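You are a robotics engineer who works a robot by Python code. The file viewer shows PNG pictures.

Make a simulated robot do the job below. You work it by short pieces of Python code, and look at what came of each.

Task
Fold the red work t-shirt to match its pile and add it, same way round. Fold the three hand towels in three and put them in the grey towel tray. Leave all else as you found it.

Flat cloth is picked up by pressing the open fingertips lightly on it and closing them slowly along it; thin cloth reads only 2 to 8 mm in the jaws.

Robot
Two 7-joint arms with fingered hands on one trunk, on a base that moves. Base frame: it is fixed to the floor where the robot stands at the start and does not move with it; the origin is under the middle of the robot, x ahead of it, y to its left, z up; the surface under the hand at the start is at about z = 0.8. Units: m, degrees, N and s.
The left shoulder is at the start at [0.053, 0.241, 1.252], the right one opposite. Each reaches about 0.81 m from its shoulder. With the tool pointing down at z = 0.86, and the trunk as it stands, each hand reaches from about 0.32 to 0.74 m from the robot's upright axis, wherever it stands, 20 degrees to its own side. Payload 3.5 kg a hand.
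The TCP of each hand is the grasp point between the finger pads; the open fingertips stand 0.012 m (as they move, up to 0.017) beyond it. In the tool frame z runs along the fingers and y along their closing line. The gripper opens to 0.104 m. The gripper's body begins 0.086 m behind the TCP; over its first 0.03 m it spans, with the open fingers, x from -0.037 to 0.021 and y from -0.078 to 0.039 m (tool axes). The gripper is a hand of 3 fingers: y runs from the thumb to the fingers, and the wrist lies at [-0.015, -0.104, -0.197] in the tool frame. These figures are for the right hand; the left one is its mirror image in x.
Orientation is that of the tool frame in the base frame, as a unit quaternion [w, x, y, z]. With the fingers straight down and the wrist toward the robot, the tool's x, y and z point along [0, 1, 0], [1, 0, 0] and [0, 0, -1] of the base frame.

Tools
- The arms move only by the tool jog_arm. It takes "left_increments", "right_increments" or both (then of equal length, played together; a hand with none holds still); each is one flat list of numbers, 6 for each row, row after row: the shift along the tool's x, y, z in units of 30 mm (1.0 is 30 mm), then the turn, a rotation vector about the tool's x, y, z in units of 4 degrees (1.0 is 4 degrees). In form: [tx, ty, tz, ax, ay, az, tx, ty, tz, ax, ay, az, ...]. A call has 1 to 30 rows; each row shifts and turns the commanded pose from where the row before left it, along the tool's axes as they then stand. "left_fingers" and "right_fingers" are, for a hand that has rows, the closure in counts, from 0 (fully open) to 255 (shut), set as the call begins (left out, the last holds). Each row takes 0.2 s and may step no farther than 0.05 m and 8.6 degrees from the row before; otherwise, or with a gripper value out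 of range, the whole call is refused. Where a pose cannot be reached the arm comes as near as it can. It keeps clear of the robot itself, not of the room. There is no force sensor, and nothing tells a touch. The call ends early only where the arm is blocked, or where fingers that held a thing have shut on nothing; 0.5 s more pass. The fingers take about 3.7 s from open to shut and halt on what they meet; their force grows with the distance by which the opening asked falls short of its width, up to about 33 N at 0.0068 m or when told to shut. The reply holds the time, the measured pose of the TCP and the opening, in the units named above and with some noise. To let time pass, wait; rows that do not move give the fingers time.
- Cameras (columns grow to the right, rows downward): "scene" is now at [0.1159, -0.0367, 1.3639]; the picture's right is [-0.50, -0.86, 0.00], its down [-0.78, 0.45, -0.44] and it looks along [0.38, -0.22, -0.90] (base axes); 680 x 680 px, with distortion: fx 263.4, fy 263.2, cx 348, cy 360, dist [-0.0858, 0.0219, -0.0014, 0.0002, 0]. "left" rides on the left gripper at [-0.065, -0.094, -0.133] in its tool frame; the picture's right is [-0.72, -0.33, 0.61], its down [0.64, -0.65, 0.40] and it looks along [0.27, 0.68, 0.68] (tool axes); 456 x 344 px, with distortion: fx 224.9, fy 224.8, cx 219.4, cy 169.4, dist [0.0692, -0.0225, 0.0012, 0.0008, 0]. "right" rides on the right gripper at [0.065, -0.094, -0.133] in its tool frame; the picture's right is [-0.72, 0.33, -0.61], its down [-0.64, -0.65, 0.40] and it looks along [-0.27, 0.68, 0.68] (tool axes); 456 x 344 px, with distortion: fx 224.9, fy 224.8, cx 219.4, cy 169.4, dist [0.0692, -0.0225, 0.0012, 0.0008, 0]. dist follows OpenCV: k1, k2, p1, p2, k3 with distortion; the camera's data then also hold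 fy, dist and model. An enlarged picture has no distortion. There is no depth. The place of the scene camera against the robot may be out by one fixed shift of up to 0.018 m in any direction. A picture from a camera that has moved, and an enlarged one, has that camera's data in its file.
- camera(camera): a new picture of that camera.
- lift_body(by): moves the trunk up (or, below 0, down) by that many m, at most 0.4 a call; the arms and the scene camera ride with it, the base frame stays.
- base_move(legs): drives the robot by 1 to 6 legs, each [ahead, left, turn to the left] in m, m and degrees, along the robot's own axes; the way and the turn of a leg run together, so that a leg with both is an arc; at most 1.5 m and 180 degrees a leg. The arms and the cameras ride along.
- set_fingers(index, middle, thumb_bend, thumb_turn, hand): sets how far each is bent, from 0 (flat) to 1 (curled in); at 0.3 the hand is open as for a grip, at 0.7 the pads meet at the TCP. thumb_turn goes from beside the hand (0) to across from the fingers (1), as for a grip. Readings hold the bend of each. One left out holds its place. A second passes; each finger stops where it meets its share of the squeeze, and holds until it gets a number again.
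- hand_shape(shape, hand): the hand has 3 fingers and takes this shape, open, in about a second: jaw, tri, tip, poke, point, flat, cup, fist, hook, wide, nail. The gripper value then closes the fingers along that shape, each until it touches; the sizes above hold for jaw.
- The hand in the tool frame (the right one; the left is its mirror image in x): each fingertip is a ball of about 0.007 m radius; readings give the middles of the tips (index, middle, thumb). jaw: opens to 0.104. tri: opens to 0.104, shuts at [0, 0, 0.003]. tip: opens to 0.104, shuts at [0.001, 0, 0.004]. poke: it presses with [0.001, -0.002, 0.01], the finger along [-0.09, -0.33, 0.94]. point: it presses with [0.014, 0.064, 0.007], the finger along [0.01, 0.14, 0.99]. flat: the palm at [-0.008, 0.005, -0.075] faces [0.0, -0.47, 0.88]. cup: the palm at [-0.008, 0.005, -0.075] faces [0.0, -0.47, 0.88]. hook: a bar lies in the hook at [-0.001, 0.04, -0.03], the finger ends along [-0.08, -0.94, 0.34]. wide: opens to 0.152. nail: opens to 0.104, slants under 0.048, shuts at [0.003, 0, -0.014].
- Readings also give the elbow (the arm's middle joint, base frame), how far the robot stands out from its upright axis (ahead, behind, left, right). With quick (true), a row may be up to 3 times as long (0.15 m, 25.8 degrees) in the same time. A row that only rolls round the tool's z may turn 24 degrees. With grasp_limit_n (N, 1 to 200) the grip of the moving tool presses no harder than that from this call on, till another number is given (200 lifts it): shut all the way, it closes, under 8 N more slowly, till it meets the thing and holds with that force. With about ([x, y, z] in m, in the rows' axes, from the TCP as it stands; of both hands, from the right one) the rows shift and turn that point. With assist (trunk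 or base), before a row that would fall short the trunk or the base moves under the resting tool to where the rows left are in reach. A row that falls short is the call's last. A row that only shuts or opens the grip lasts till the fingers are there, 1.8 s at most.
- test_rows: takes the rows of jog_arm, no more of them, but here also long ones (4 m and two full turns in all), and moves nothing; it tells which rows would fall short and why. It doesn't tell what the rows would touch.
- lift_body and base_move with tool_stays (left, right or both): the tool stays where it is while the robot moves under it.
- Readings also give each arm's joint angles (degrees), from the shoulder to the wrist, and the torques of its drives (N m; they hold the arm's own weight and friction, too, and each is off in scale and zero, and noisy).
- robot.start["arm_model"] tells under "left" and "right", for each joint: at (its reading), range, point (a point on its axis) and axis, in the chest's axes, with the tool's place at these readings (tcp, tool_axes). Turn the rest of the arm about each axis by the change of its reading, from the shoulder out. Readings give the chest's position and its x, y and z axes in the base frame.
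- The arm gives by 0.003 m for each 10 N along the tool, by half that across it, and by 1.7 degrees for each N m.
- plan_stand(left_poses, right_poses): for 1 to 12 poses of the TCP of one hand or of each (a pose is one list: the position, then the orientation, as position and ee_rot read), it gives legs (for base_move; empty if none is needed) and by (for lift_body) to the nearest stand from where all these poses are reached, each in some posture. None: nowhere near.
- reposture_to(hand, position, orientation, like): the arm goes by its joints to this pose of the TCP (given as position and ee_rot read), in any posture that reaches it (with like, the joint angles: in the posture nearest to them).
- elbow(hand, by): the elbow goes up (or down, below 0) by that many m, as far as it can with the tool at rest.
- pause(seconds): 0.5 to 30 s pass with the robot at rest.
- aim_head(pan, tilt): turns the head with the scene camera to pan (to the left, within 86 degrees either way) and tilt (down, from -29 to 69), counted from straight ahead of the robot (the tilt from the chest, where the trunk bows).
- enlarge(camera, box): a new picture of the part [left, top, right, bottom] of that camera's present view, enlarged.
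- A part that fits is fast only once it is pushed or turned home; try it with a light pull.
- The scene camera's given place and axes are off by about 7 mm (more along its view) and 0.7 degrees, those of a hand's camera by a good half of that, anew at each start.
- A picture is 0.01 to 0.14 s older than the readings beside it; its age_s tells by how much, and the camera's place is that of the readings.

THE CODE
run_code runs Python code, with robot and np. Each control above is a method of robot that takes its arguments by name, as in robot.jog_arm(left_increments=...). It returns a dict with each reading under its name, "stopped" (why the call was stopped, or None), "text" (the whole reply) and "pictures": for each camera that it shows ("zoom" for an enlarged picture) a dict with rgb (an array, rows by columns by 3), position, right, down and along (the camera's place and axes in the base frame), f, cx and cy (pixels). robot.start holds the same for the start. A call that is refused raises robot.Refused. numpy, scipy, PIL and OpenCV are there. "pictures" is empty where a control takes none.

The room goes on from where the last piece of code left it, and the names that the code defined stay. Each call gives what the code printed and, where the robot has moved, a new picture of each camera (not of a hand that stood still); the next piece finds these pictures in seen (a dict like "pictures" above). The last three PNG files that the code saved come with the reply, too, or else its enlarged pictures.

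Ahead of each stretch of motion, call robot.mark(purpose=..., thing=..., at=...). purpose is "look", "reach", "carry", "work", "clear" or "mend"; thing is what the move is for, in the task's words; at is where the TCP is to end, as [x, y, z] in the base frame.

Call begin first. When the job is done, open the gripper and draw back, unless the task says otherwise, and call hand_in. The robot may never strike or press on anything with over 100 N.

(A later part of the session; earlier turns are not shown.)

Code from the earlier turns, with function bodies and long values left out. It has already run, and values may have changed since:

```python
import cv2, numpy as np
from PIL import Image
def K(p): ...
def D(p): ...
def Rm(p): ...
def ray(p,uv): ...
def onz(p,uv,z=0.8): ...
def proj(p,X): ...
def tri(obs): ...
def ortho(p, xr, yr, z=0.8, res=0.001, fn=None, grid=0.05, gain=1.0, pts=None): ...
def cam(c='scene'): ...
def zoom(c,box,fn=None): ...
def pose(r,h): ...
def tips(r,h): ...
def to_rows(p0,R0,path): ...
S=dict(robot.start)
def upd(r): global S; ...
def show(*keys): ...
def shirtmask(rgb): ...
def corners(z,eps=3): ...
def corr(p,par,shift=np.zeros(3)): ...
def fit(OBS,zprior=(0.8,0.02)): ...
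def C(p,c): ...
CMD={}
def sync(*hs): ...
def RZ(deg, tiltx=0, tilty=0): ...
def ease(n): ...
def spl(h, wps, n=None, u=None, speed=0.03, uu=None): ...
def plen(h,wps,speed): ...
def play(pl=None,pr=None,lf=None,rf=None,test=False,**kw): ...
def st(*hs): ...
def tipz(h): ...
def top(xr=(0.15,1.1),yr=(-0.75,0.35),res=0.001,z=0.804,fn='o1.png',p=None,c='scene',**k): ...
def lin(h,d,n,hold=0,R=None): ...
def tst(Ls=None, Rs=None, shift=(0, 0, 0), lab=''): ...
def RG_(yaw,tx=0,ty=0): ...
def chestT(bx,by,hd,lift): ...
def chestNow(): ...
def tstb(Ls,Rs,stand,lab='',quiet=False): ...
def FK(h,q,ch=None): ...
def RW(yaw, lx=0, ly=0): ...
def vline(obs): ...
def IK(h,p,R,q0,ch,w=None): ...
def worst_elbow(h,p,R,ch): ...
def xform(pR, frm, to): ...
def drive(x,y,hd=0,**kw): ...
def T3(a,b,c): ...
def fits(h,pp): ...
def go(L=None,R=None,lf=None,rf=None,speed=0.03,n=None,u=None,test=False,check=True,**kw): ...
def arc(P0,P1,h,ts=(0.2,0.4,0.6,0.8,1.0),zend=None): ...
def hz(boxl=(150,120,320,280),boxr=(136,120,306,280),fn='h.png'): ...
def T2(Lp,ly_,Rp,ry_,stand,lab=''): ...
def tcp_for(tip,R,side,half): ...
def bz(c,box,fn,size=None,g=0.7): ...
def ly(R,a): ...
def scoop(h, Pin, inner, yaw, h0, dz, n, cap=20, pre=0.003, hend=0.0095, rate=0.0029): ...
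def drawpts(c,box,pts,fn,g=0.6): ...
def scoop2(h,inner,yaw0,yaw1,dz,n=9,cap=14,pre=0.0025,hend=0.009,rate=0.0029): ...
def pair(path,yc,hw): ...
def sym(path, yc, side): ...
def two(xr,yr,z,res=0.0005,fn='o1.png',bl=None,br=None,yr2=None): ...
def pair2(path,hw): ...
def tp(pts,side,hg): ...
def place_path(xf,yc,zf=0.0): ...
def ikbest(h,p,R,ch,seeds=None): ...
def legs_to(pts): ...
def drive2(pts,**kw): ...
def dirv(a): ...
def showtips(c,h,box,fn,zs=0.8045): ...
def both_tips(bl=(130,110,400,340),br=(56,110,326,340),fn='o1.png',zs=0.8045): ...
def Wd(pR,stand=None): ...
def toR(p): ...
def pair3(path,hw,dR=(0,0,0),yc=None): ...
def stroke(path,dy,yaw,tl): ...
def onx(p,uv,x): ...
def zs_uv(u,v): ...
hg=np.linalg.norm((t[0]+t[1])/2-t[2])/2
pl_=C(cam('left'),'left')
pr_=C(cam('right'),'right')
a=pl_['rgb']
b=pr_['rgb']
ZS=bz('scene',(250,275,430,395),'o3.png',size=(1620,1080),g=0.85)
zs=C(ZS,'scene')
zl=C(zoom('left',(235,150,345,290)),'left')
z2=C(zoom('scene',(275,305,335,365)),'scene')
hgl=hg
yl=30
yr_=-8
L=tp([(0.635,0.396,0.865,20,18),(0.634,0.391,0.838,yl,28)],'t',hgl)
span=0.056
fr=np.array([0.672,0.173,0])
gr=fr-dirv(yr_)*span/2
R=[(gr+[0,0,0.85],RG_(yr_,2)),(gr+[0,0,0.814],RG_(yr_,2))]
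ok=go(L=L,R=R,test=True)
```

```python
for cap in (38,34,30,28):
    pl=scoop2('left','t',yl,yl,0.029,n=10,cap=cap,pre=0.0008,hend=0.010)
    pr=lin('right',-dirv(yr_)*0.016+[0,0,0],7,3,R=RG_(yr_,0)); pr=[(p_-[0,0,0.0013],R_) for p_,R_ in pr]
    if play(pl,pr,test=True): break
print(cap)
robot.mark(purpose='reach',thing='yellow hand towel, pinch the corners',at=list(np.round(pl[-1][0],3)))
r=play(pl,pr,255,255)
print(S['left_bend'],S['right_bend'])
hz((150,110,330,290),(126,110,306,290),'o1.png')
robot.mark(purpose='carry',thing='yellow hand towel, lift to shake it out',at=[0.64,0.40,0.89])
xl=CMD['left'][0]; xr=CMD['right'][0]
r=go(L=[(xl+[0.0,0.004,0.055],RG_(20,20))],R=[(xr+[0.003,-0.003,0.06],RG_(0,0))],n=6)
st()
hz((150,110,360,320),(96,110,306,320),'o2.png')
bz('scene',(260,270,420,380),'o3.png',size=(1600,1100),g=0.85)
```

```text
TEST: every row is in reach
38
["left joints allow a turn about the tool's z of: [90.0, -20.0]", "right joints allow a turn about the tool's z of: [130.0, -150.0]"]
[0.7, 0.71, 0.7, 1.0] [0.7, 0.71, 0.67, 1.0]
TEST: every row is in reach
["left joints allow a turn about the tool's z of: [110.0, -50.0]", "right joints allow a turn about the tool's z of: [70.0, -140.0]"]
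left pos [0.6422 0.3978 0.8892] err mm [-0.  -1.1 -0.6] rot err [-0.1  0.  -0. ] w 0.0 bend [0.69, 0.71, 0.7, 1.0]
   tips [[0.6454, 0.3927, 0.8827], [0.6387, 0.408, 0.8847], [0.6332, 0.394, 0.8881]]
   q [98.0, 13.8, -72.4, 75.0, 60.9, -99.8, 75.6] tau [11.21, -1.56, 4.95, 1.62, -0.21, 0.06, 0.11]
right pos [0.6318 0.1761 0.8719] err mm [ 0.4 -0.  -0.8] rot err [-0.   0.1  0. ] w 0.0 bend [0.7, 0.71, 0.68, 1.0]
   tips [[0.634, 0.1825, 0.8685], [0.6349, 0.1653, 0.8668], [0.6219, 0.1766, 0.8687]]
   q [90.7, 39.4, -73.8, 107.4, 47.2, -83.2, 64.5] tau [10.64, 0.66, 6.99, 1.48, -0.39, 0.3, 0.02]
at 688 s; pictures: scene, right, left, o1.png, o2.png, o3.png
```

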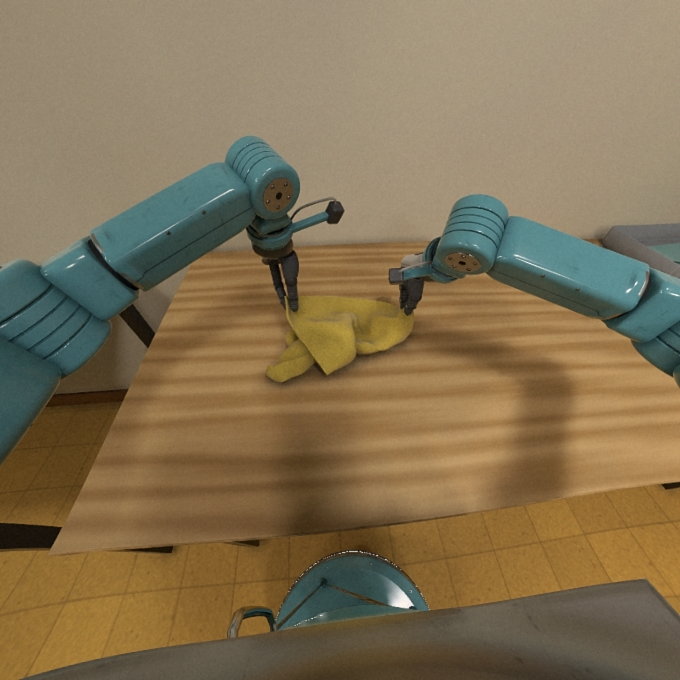

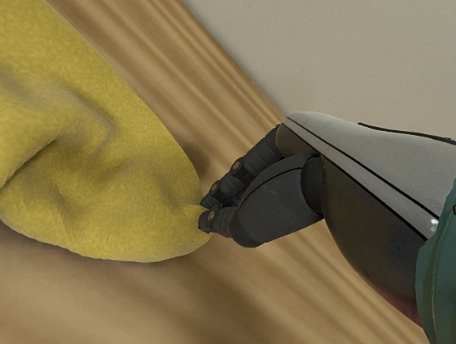

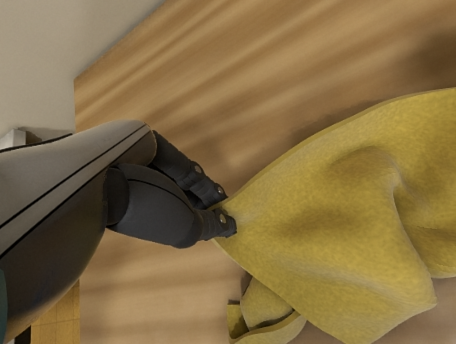

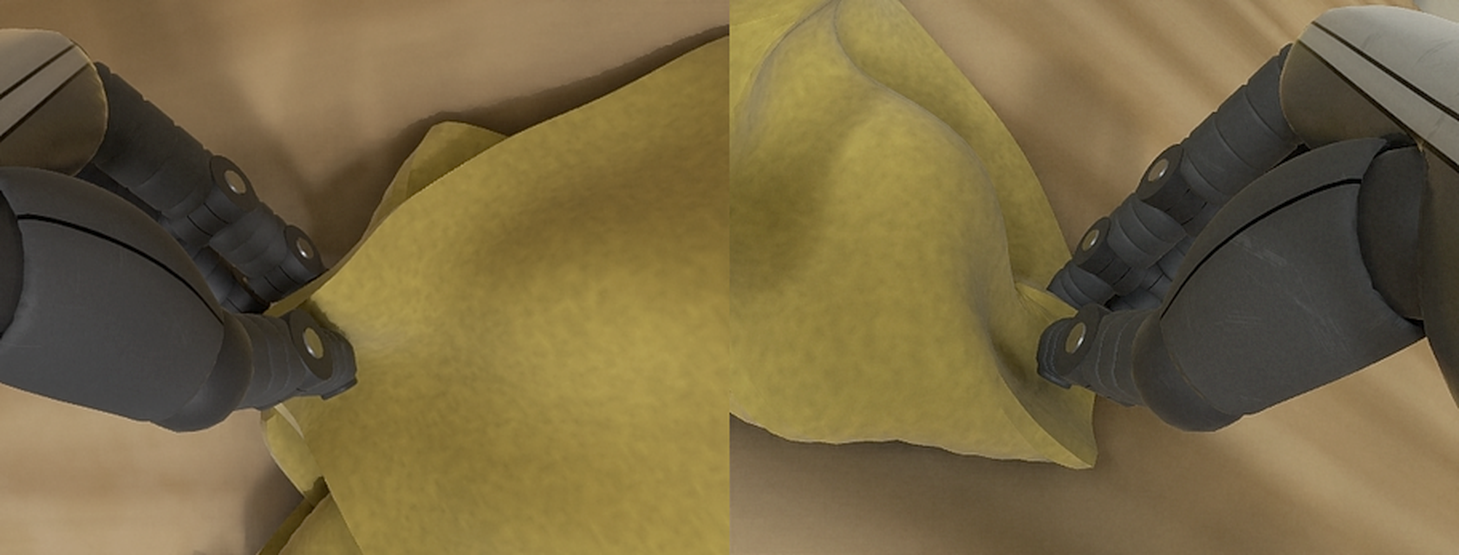

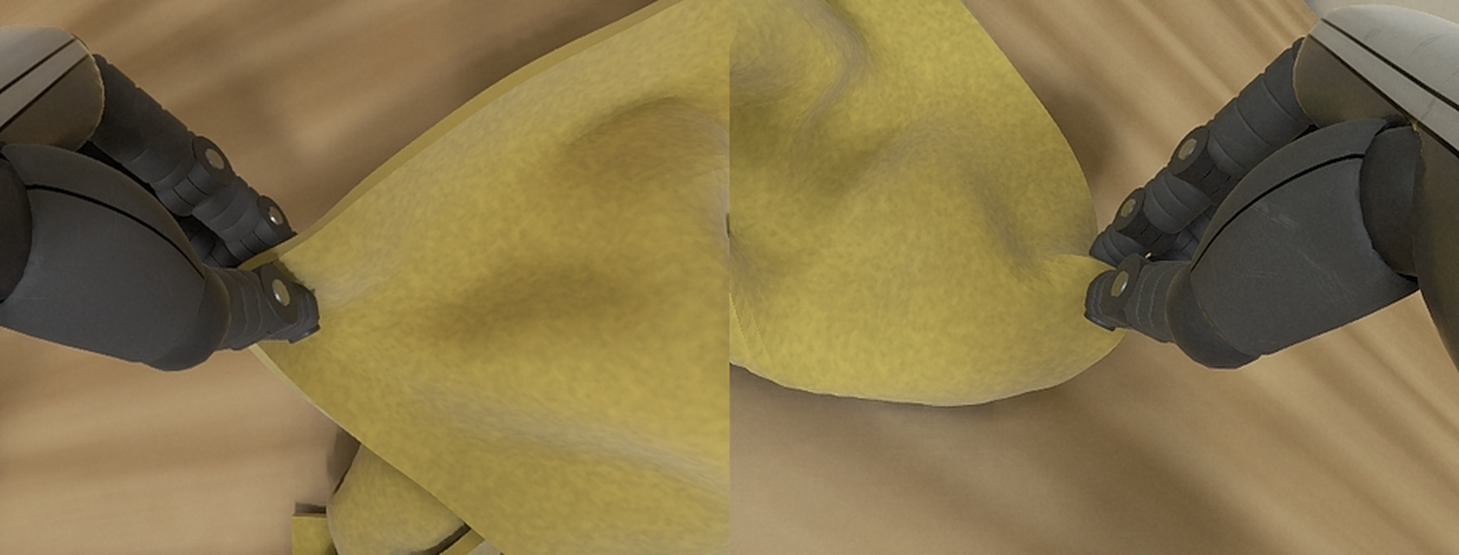

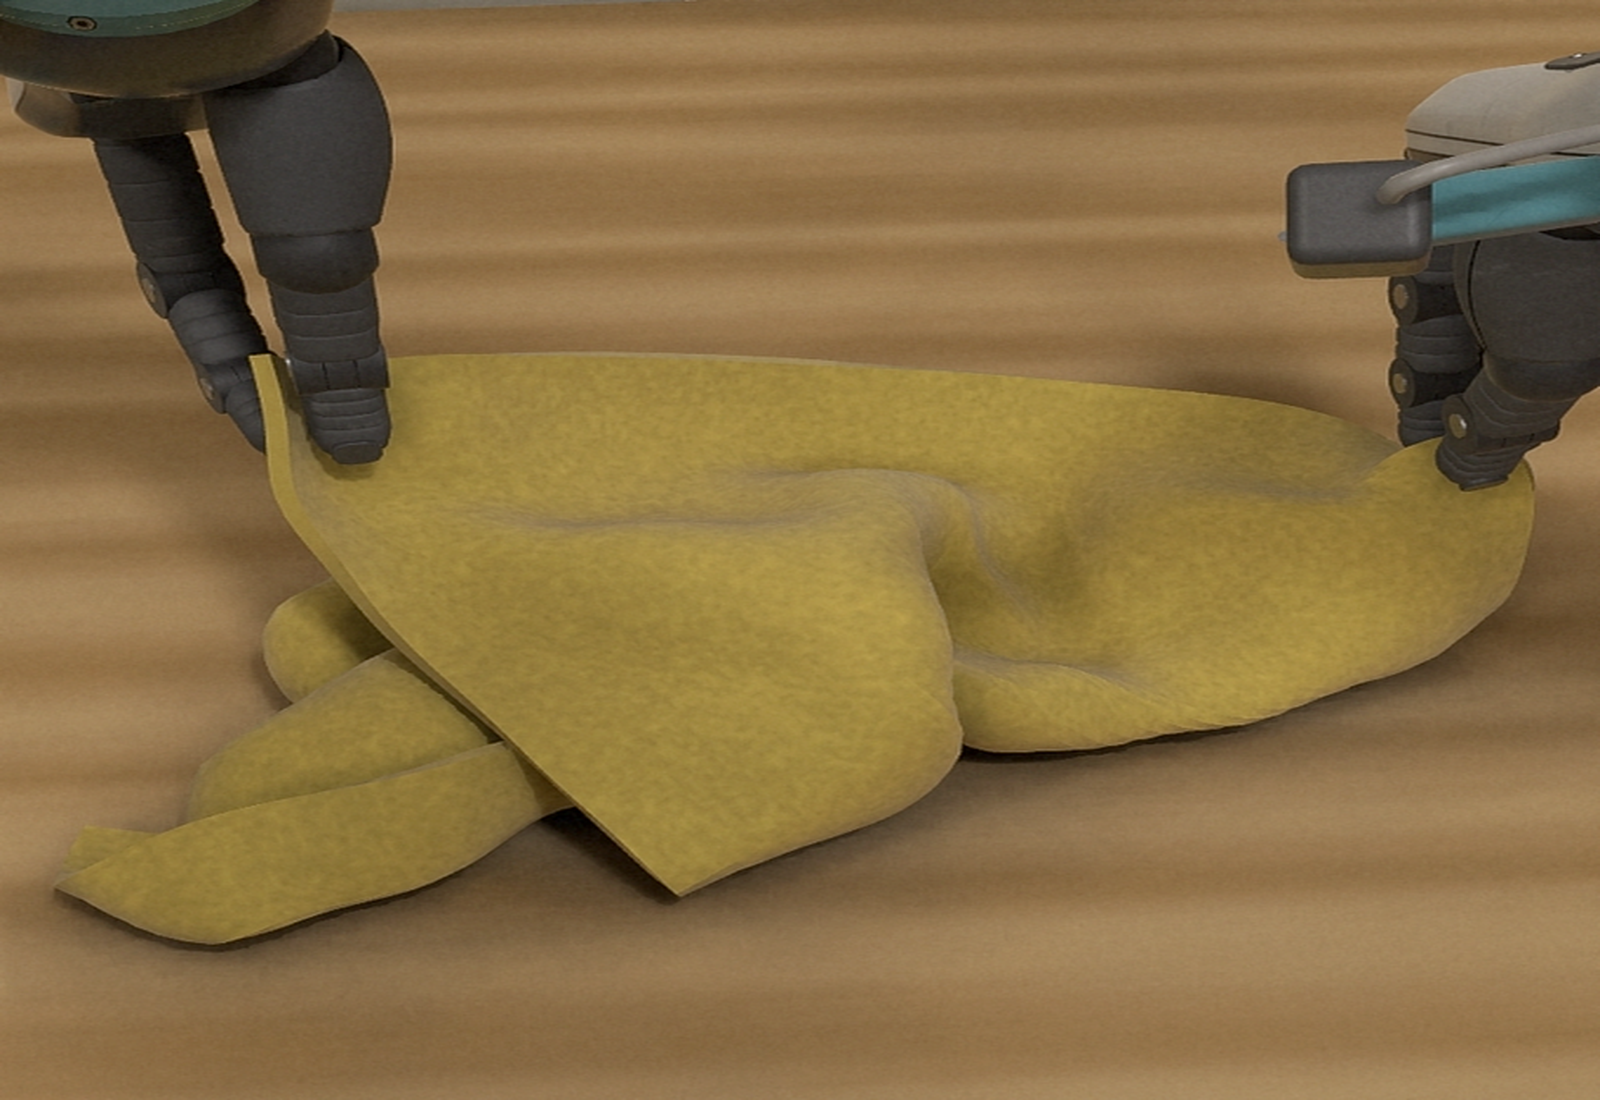

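```python
YC=0.315
def pair4(path,hw,dL=(0,0,0),dR=(0,0,0)):
    L=[(np.array((x,YC+hw,z))+dL,RW(-yw,0,ln)) for x,z,yw,ln in path]; R=[(np.array((x,YC-hw,z))+dR,RW(yw,0,ln)) for x,z,yw,ln in path]; return L,R
L,R=pair4([(0.655,0.99,2,-8),(0.70,1.115,10,-38)],0.121,dL=(0,0,0.01),dR=(0,0,-0.01))
L[0]=(L[0][0]-[0,0.015,0],L[0][1]); R[0]=(R[0][0]-[0,0.01,0],R[0][1])
robot.mark(purpose='carry',thing='yellow hand towel, lift so that it hangs open',at=[0.70,YC,1.29])
r=go(L=L,R=R,speed=0.024)
if not r['stopped']:
    r=upd(robot.lift_body(by=0.175)); sync()
st(); print(S['chest position'])
bz('scene',None,'o1.png')
a=cam('left')['rgb']; b=cam('right')['rgb']
Image.fromarray(np.clip((np.hstack([a,b])/255.)**0.8*255,0,255).astype(np.uint8)).resize((1824,688),Image.LANCZOS).save('o2.png')
```

```text
TEST: every row is in reach
["left joints allow a turn about the tool's z of: [140.0, -140.0]", "right joints allow a turn about the tool's z of: [140.0, -160.0]"]
left pos [0.7013 0.435  1.2983] err mm [0. 0. 0.] rot err [0. 0. 0.] w 0.0 bend [0.69, 0.71, 0.7, 1.0]
   tips [[0.7075, 0.428, 1.2967], [0.707, 0.4459, 1.2978], [0.6972, 0.4363, 1.2901]]
   q [82.0, 17.2, -42.8, 91.0, 17.7, -75.9, 32.9] tau [11.16, -1.57, 4.74, 2.24, -0.36, 0.56, 0.08]
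right pos [0.7007 0.1941 1.2783] err mm [0. 0. 0.] rot err [0. 0. 0.] w 0.0 bend [0.71, 0.71, 0.68, 1.0]
   tips [[0.7026, 0.2002, 1.2759], [0.706, 0.1838, 1.2771], [0.6949, 0.1929, 1.2697]]
   q [77.7, 22.5, -40.7, 94.6, 19.8, -72.6, 31.2] tau [12.32, 0.32, 5.32, 3.04, -0.41, 0.66, 0.1]
[0.0634, 0.335, 1.254]
at 695 s; pictures: scene, right, left, o1.png, o2.png
```

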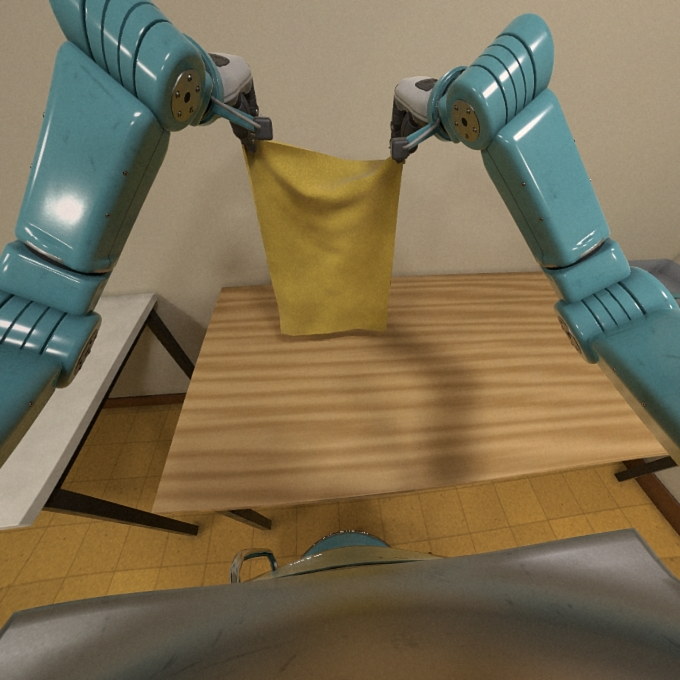

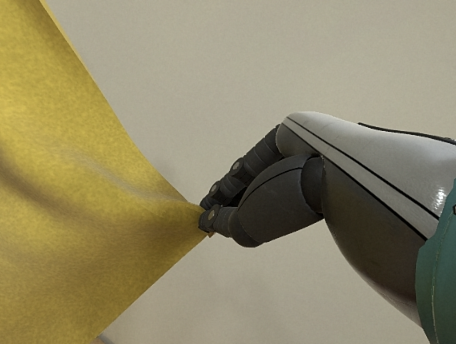

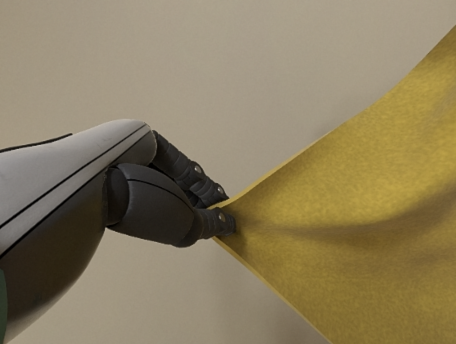

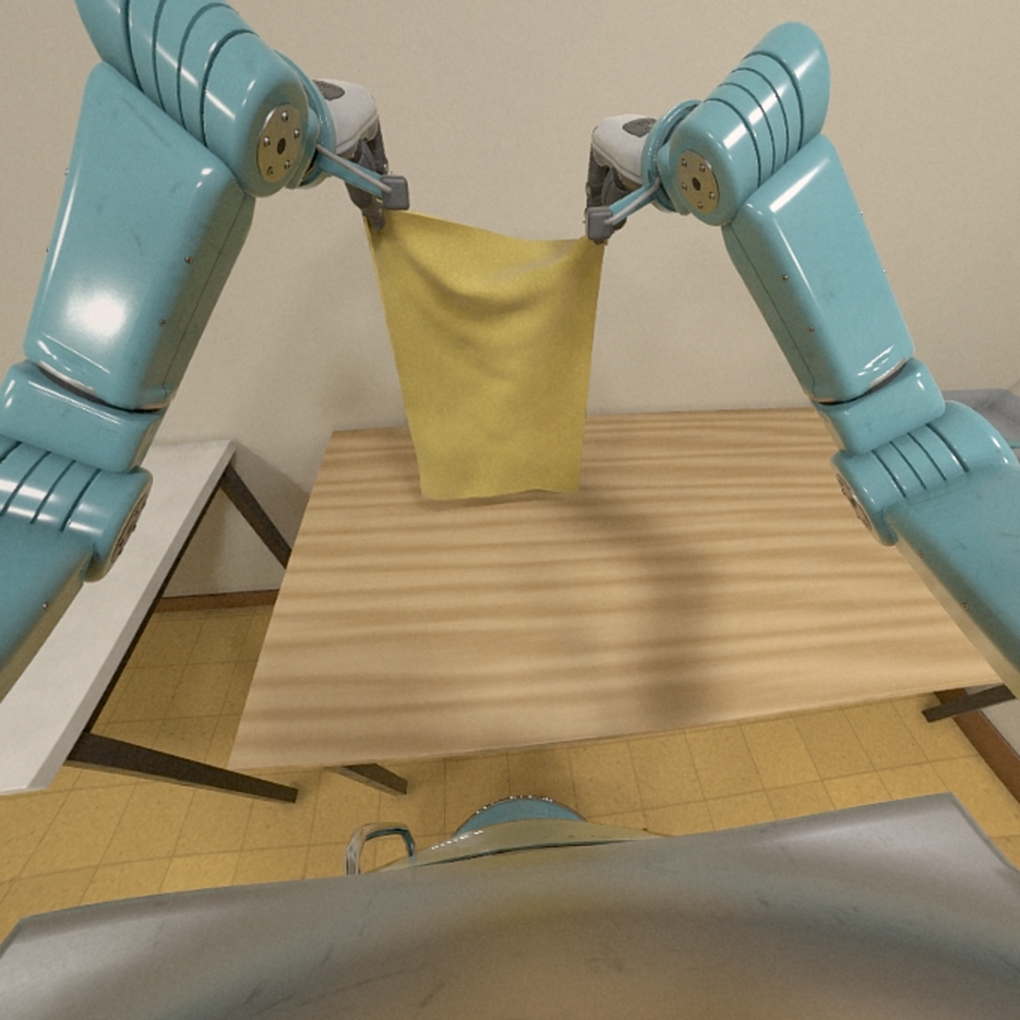

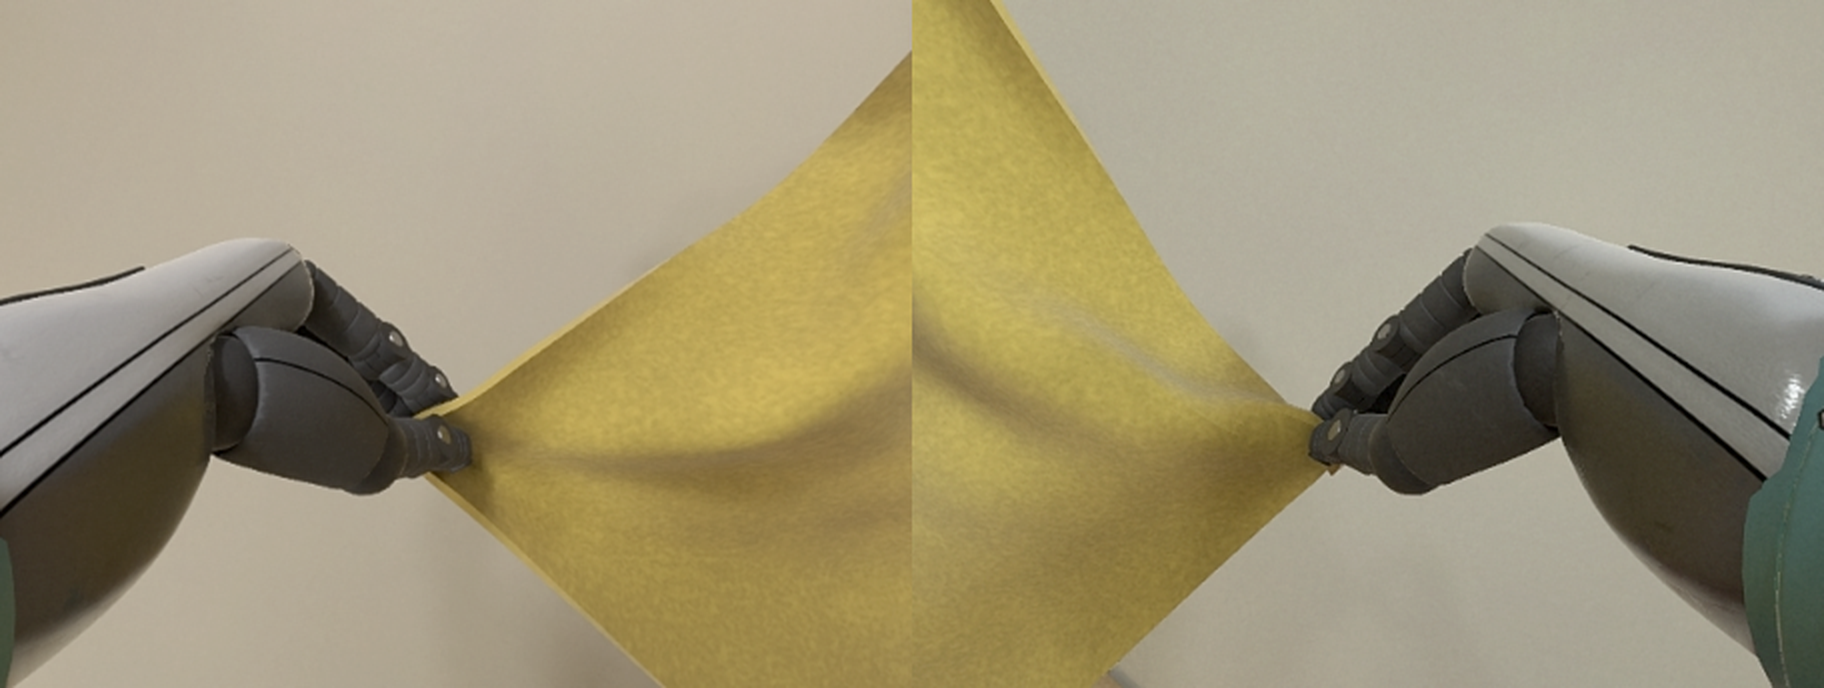

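```python
z=bz('scene',(230,125,420,345),'o1.png',size=(950,1100),g=0.85); zs=C(z,'scene')
hz((190,170,280,260),(176,170,266,260),'o2.png')
print(z['rgb'].shape)
```

```text
(680, 680, 3)
at 698 s; pictures: o1.png, o2.png
```

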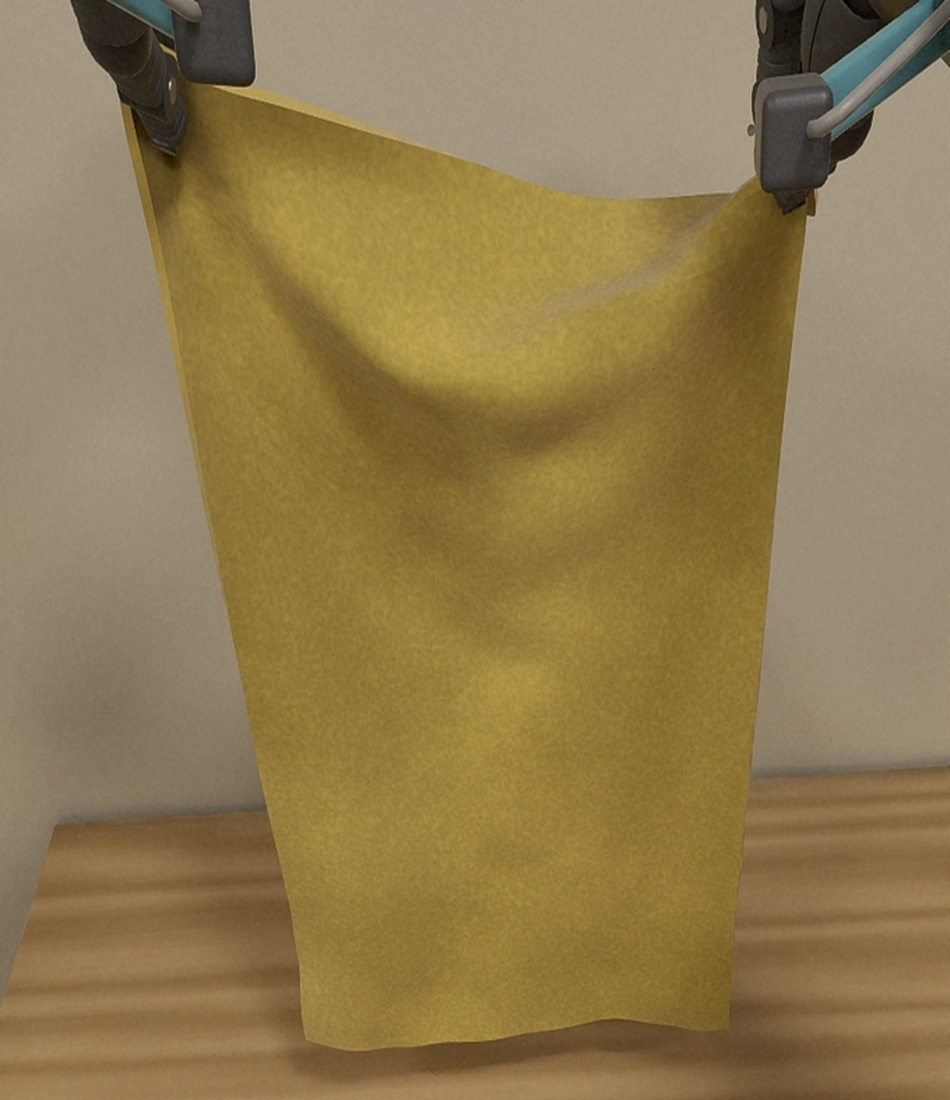

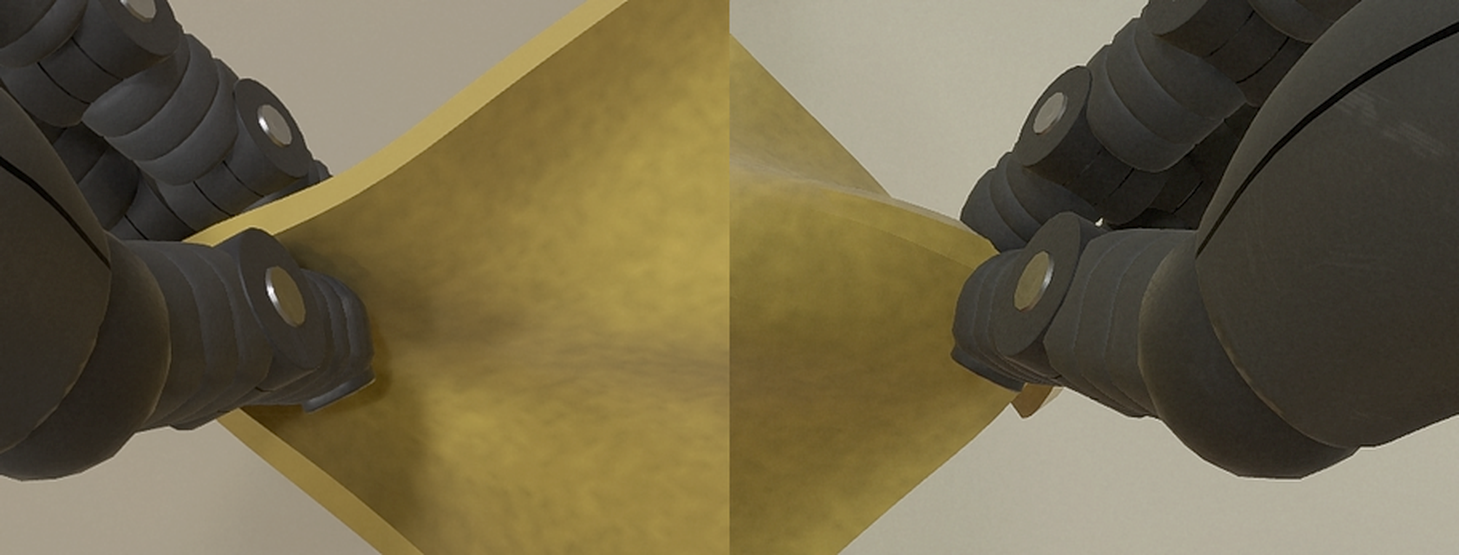

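```python
for x in (0.70,0.715,0.73):
    A=onx(zs,(305*680/950,1040*680/1100),x); B=onx(zs,(729*680/950,1029*680/1100),x); print(x,np.round(A,3),np.round(B,3),np.linalg.norm(A-B))
```

```text
0.7 [0.7   0.467 0.867] [0.7   0.169 0.847] 0.2981142513451469
0.715 [0.715 0.471 0.852] [0.715 0.165 0.832] 0.30657193063574056
0.73 [0.73  0.474 0.838] [0.73  0.16  0.816] 0.31502960992633416
at 698 s; pictures: none, as the robot has not moved
```

```python
YC=0.318
L,R=pair4([(0.718,1.27,10,-40),(0.715,1.238,10,-40),(0.675,1.224,10,-34),(0.61,1.18,11,-25),(0.53,1.105,12,-15),(0.455,1.03,12,-7)],0.131)
robot.mark(purpose='work',thing='yellow hand towel, lay it out flat',at=[0.38,YC,0.95])
r=go(L=L,R=R,speed=0.02)
z=zoom('scene',(240,290,440,440)); top((0.4,0.8),(0.1,0.55),0.0005,0.8045,'o1.png',z,'scene')
a=cam('left')['rgb']; b=cam('right')['rgb']
Image.fromarray(np.clip((np.hstack([a,b])/255.)**0.8*255,0,255).astype(np.uint8)).resize((1824,688),Image.LANCZOS).save('o2.png')
```

```text
TEST: every row is in reach
["left joints allow a turn about the tool's z of: [250.0, -20.0]", "right joints allow a turn about the tool's z of: [20.0, -240.0]"]
at 703 s; pictures: scene, right, left, o1.png, o2.png
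```

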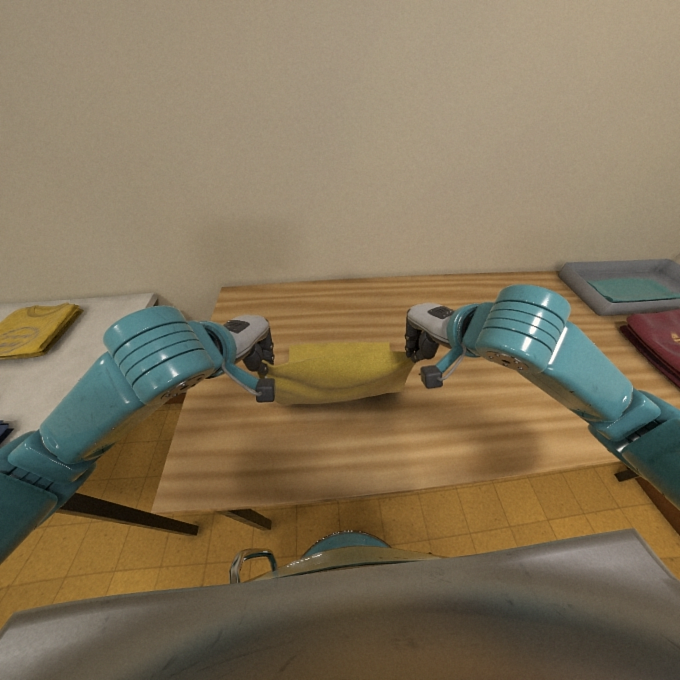

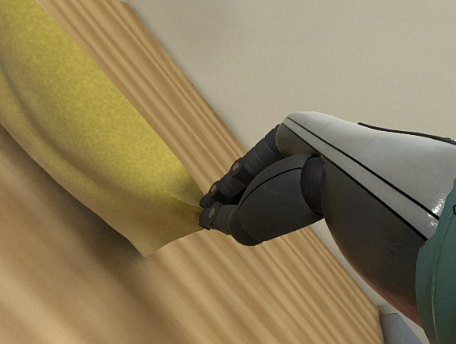

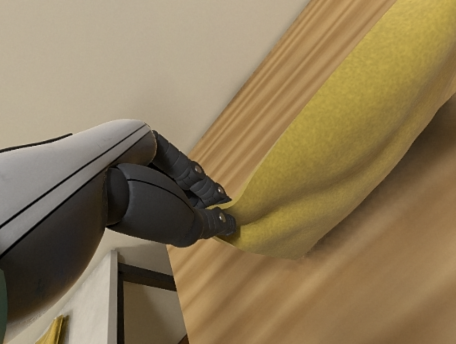

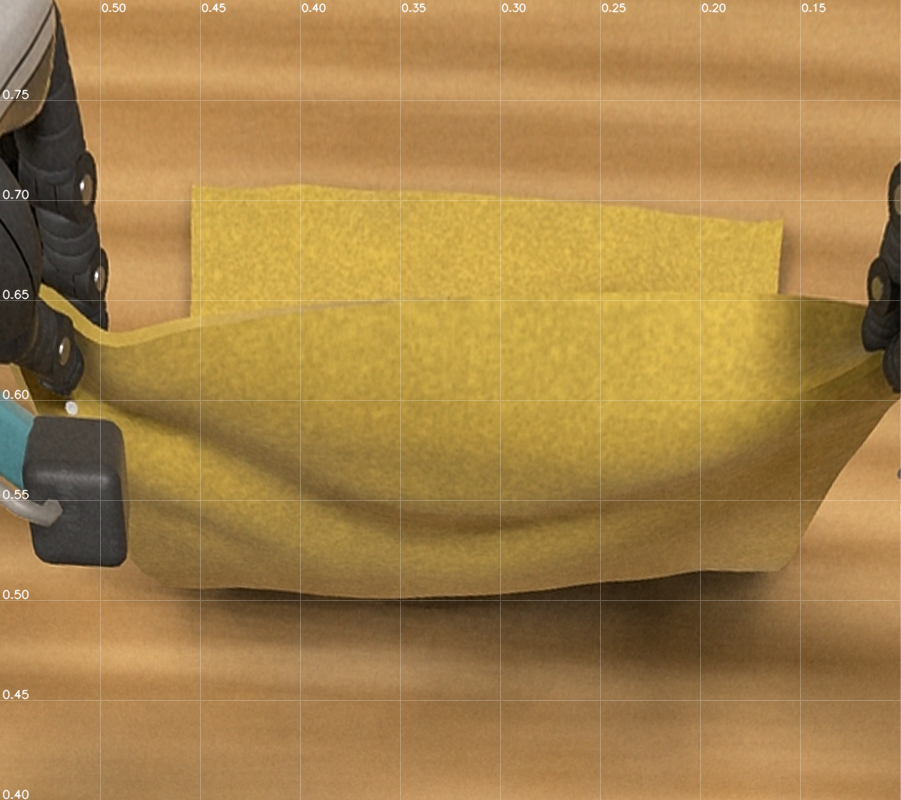

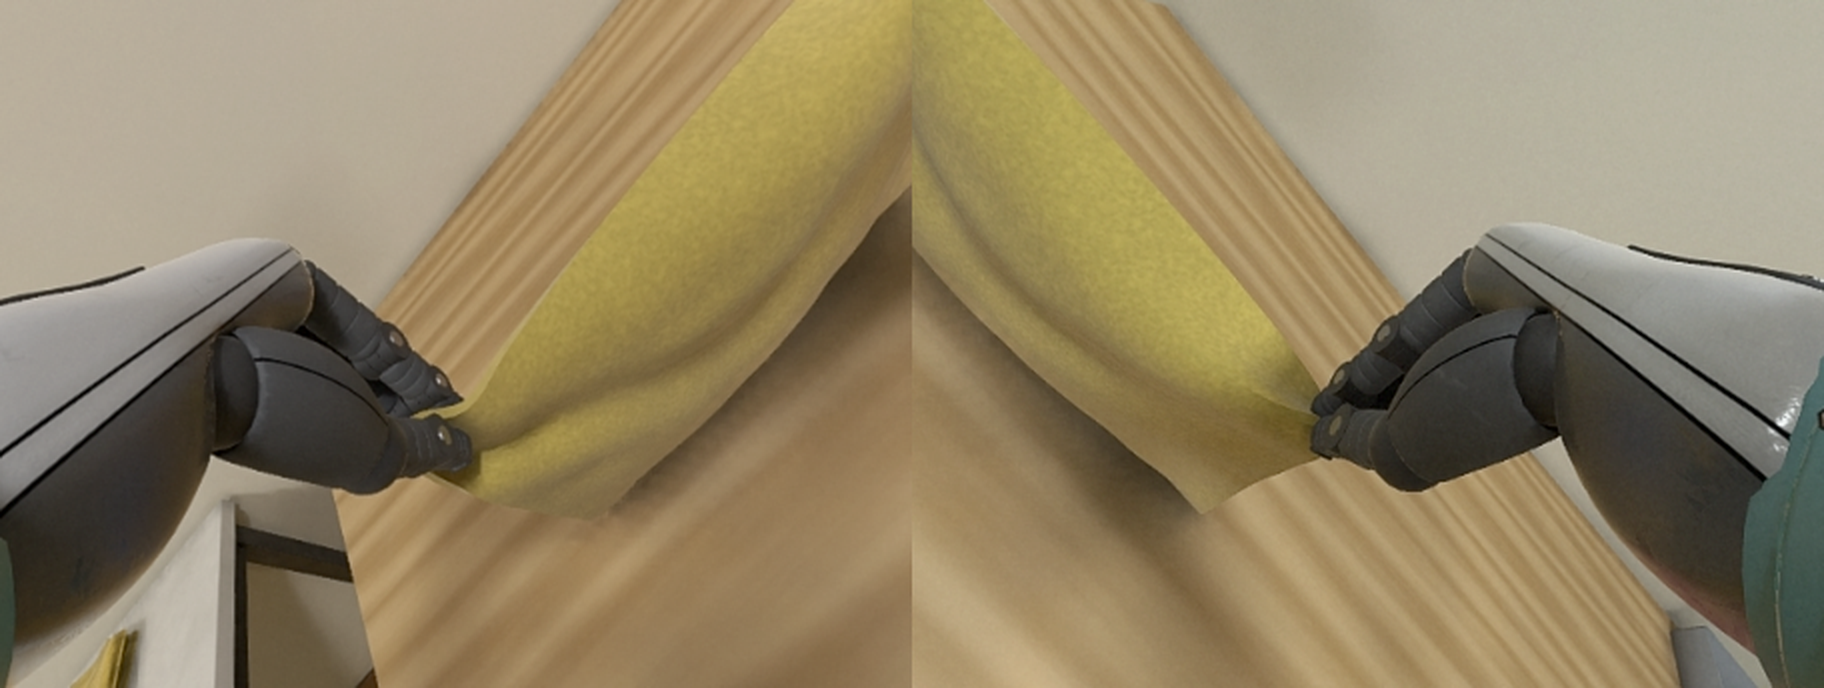

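```python
YC=0.312
L,R=pair4([(0.415,0.988,13,-3),(0.38,0.952,14,0)],0.131,dR=(-0.018,0,-0.016))
r=go(L=L,R=R,speed=0.02)
Lp=[(0.397,0.932,13,4),(0.428,0.903,12,10),(0.46,0.87,11,16),(0.487,0.840,10,18)]
Rp=[(0.377,0.916,13,4),(0.403,0.892,12,10),(0.430,0.864,11,16),(0.452,0.840,10,18)]
L,_=pair4(Lp,0.131); _,R=pair4(Rp,0.131)
robot.mark(purpose='work',thing='yellow hand towel, first fold',at=[0.47,YC,0.84])
r=go(L=L,R=R,speed=0.017)
z=zoom('scene',(240,310,440,480)); top((0.32,0.76),(0.1,0.55),0.0005,0.809,'o1.png',z,'scene')
a=cam('left')['rgb']; b=cam('right')['rgb']
Image.fromarray(np.clip((np.hstack([a,b])/255.)**0.8*255,0,255).astype(np.uint8)).resize((1824,688),Image.LANCZOS).save('o2.png')
```

```text
TEST: right hand would fall short: row 4, 5, 6 (row 4: joint 4 at its end (1 is at the shoulder); short by 0.026 m and 1.0 degrees; the last pose is in reach with the trunk moved by 0.05 m; with assist the robot looks for a place from which the rows are in reach)
Traceback (most recent call last):
  File "code260", line 3, in <module>
    r=go(L=L,R=R,speed=0.02)
  File "code72", line 12, in go
    if check and not play(pl,pr,test=True): raise RuntimeError('out of reach')
                                            ^^^^^^^^^^^^^^^^^^^^^^^^^^^^^^^^^^
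RuntimeError: out of reach
at 703 s; pictures: scene
```

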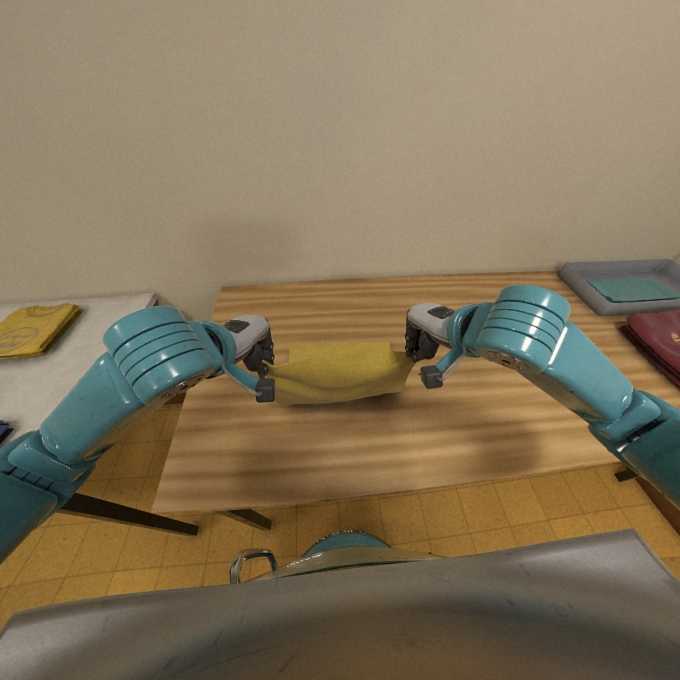

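```python
L,R=pair4([(0.417,0.988,13,5),(0.384,0.952,13,14)],0.131,dR=(-0.018,0,-0.016))
r=go(L=L,R=R,speed=0.02)
Lp=[(0.40,0.932,13,15),(0.43,0.903,12,16),(0.46,0.87,11,18),(0.487,0.840,10,18)]
Rp=[(0.38,0.916,13,15),(0.405,0.892,12,16),(0.430,0.864,11,18),(0.452,0.840,10,18)]
L,_=pair4(Lp,0.131); _,R=pair4(Rp,0.131)
robot.mark(purpose='work',thing='yellow hand towel, first fold',at=[0.47,YC,0.84])
r=go(L=L,R=R,speed=0.017)
z=zoom('scene',(240,310,440,480)); top((0.32,0.76),(0.1,0.55),0.0005,0.809,'o1.png',z,'scene')
a=cam('left')['rgb']; b=cam('right')['rgb']
Image.fromarray(np.clip((np.hstack([a,b])/255.)**0.8*255,0,255).astype(np.uint8)).resize((1824,688),Image.LANCZOS).save('o2.png')
```

```text
TEST: every row is in reach
["left joints allow a turn about the tool's z of: [240.0, -90.0]", "right joints allow a turn about the tool's z of: [20.0, -240.0]"]
TEST: every row is in reach
["left joints allow a turn about the tool's z of: [110.0, -120.0]", "right joints allow a turn about the tool's z of: [50.0, -140.0]"]
at 708 s; pictures: scene, right, left, o1.png, o2.png
```

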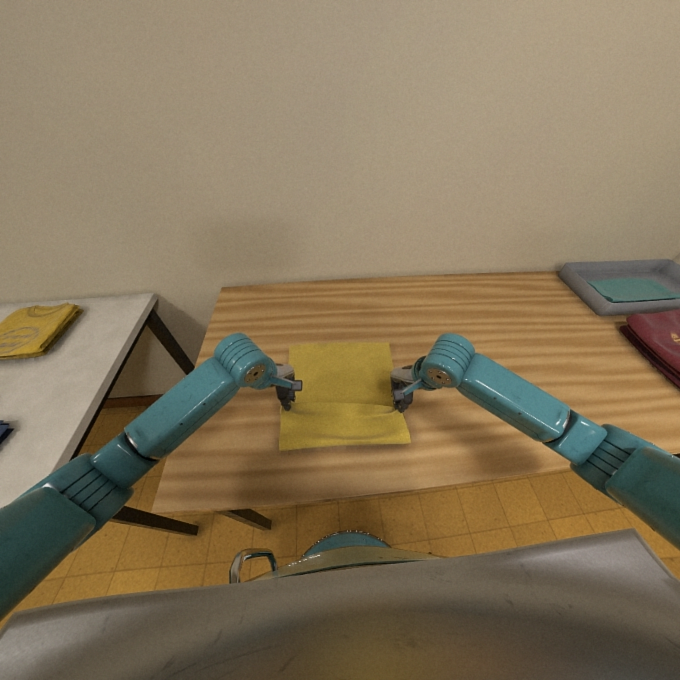

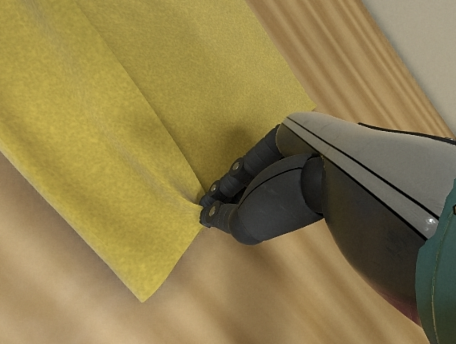

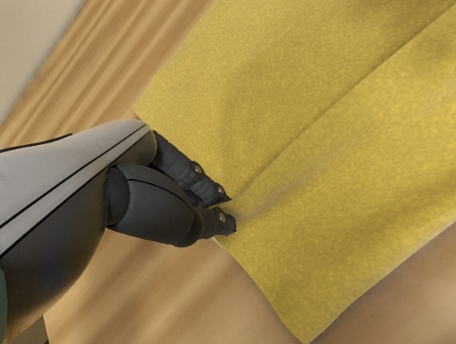

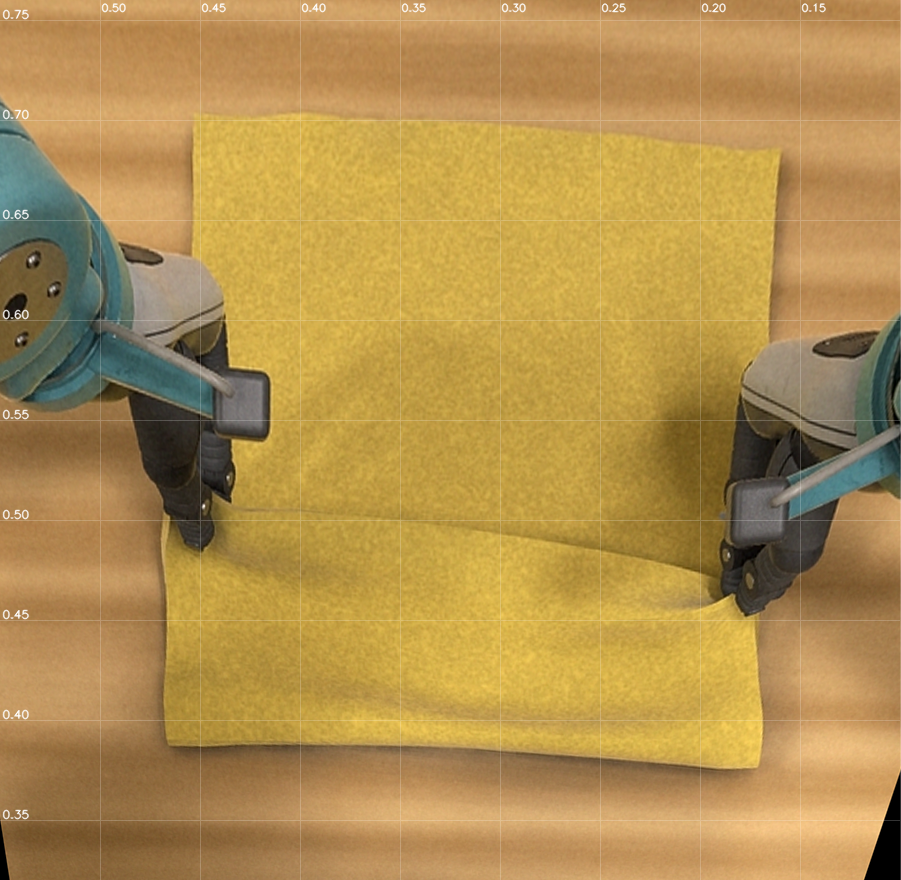

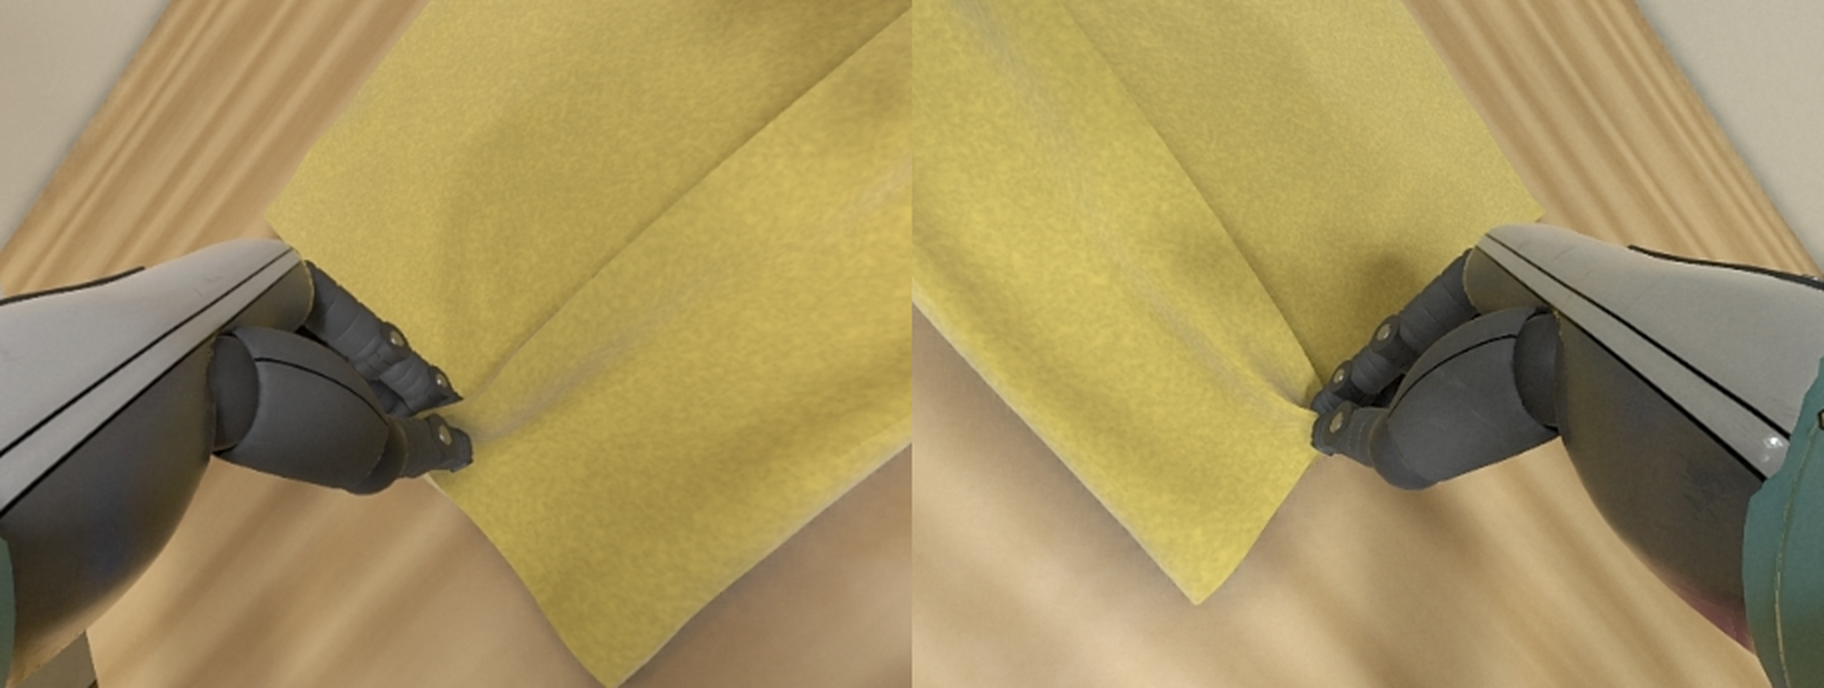

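```python
import inspect
st()
```

```text
left pos [0.4843 0.4431 0.8419] err mm [-2.7  0.1  1.9] rot err [ 0.3 -0.1  0.1] w 0.0 bend [0.69, 0.71, 0.7, 1.0]
   tips [[0.4869, 0.4361, 0.836], [0.4863, 0.4539, 0.8372], [0.4756, 0.4429, 0.841]]
   q [38.5, 24.7, -50.3, 99.1, 30.1, -84.0, 41.3] tau [7.31, 1.18, 4.37, 3.82, -0.26, 0.12, -0.04]
right pos [0.4499 0.1811 0.8416] err mm [-2.1  0.1  1.6] rot err [0.2 0.1 0. ] w 0.0 bend [0.7, 0.72, 0.69, 1.0]
   tips [[0.4491, 0.1887, 0.8378], [0.4506, 0.1703, 0.8381], [0.4434, 0.1806, 0.8411]]
   q [33.5, 33.9, -48.8, 108.8, 32.3, -82.9, 42.0] tau [6.74, 2.9, 4.38, 3.76, -0.32, -0.02, -0.05]
at 708 s; pictures: none, as the robot has not moved
```

```python
p=cam('scene'); Image.fromarray(p['rgb']).save('o2.png')
top((0.25,0.85),(0.0,0.65),0.0007,0.806,'o1.png',p)
a=cam('left'); b=cam('right'); Image.fromarray(np.hstack([a['rgb'],b['rgb']])).resize((1824,688)).save('o3.png')
print(CMD)
```

```text
{'left': (array([0.487, 0.443, 0.84 ]), Rotation.from_matrix(array([[ 0.1651,  0.9444, -0.2844],
                            [ 0.9848, -0.1736, -0.0045],
                            [-0.0537, -0.2793, -0.9587]]))), 'right': (array([0.452, 0.181, 0.84 ]), Rotation.from_matrix(array([[-0.1651,  0.9444, -0.2844],
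                            [ 0.9848,  0.1736,  0.0045],
                            [ 0.0537, -0.2793, -0.9587]])))}
at 708 s; pictures: o2.png, o1.png, o3.png
```

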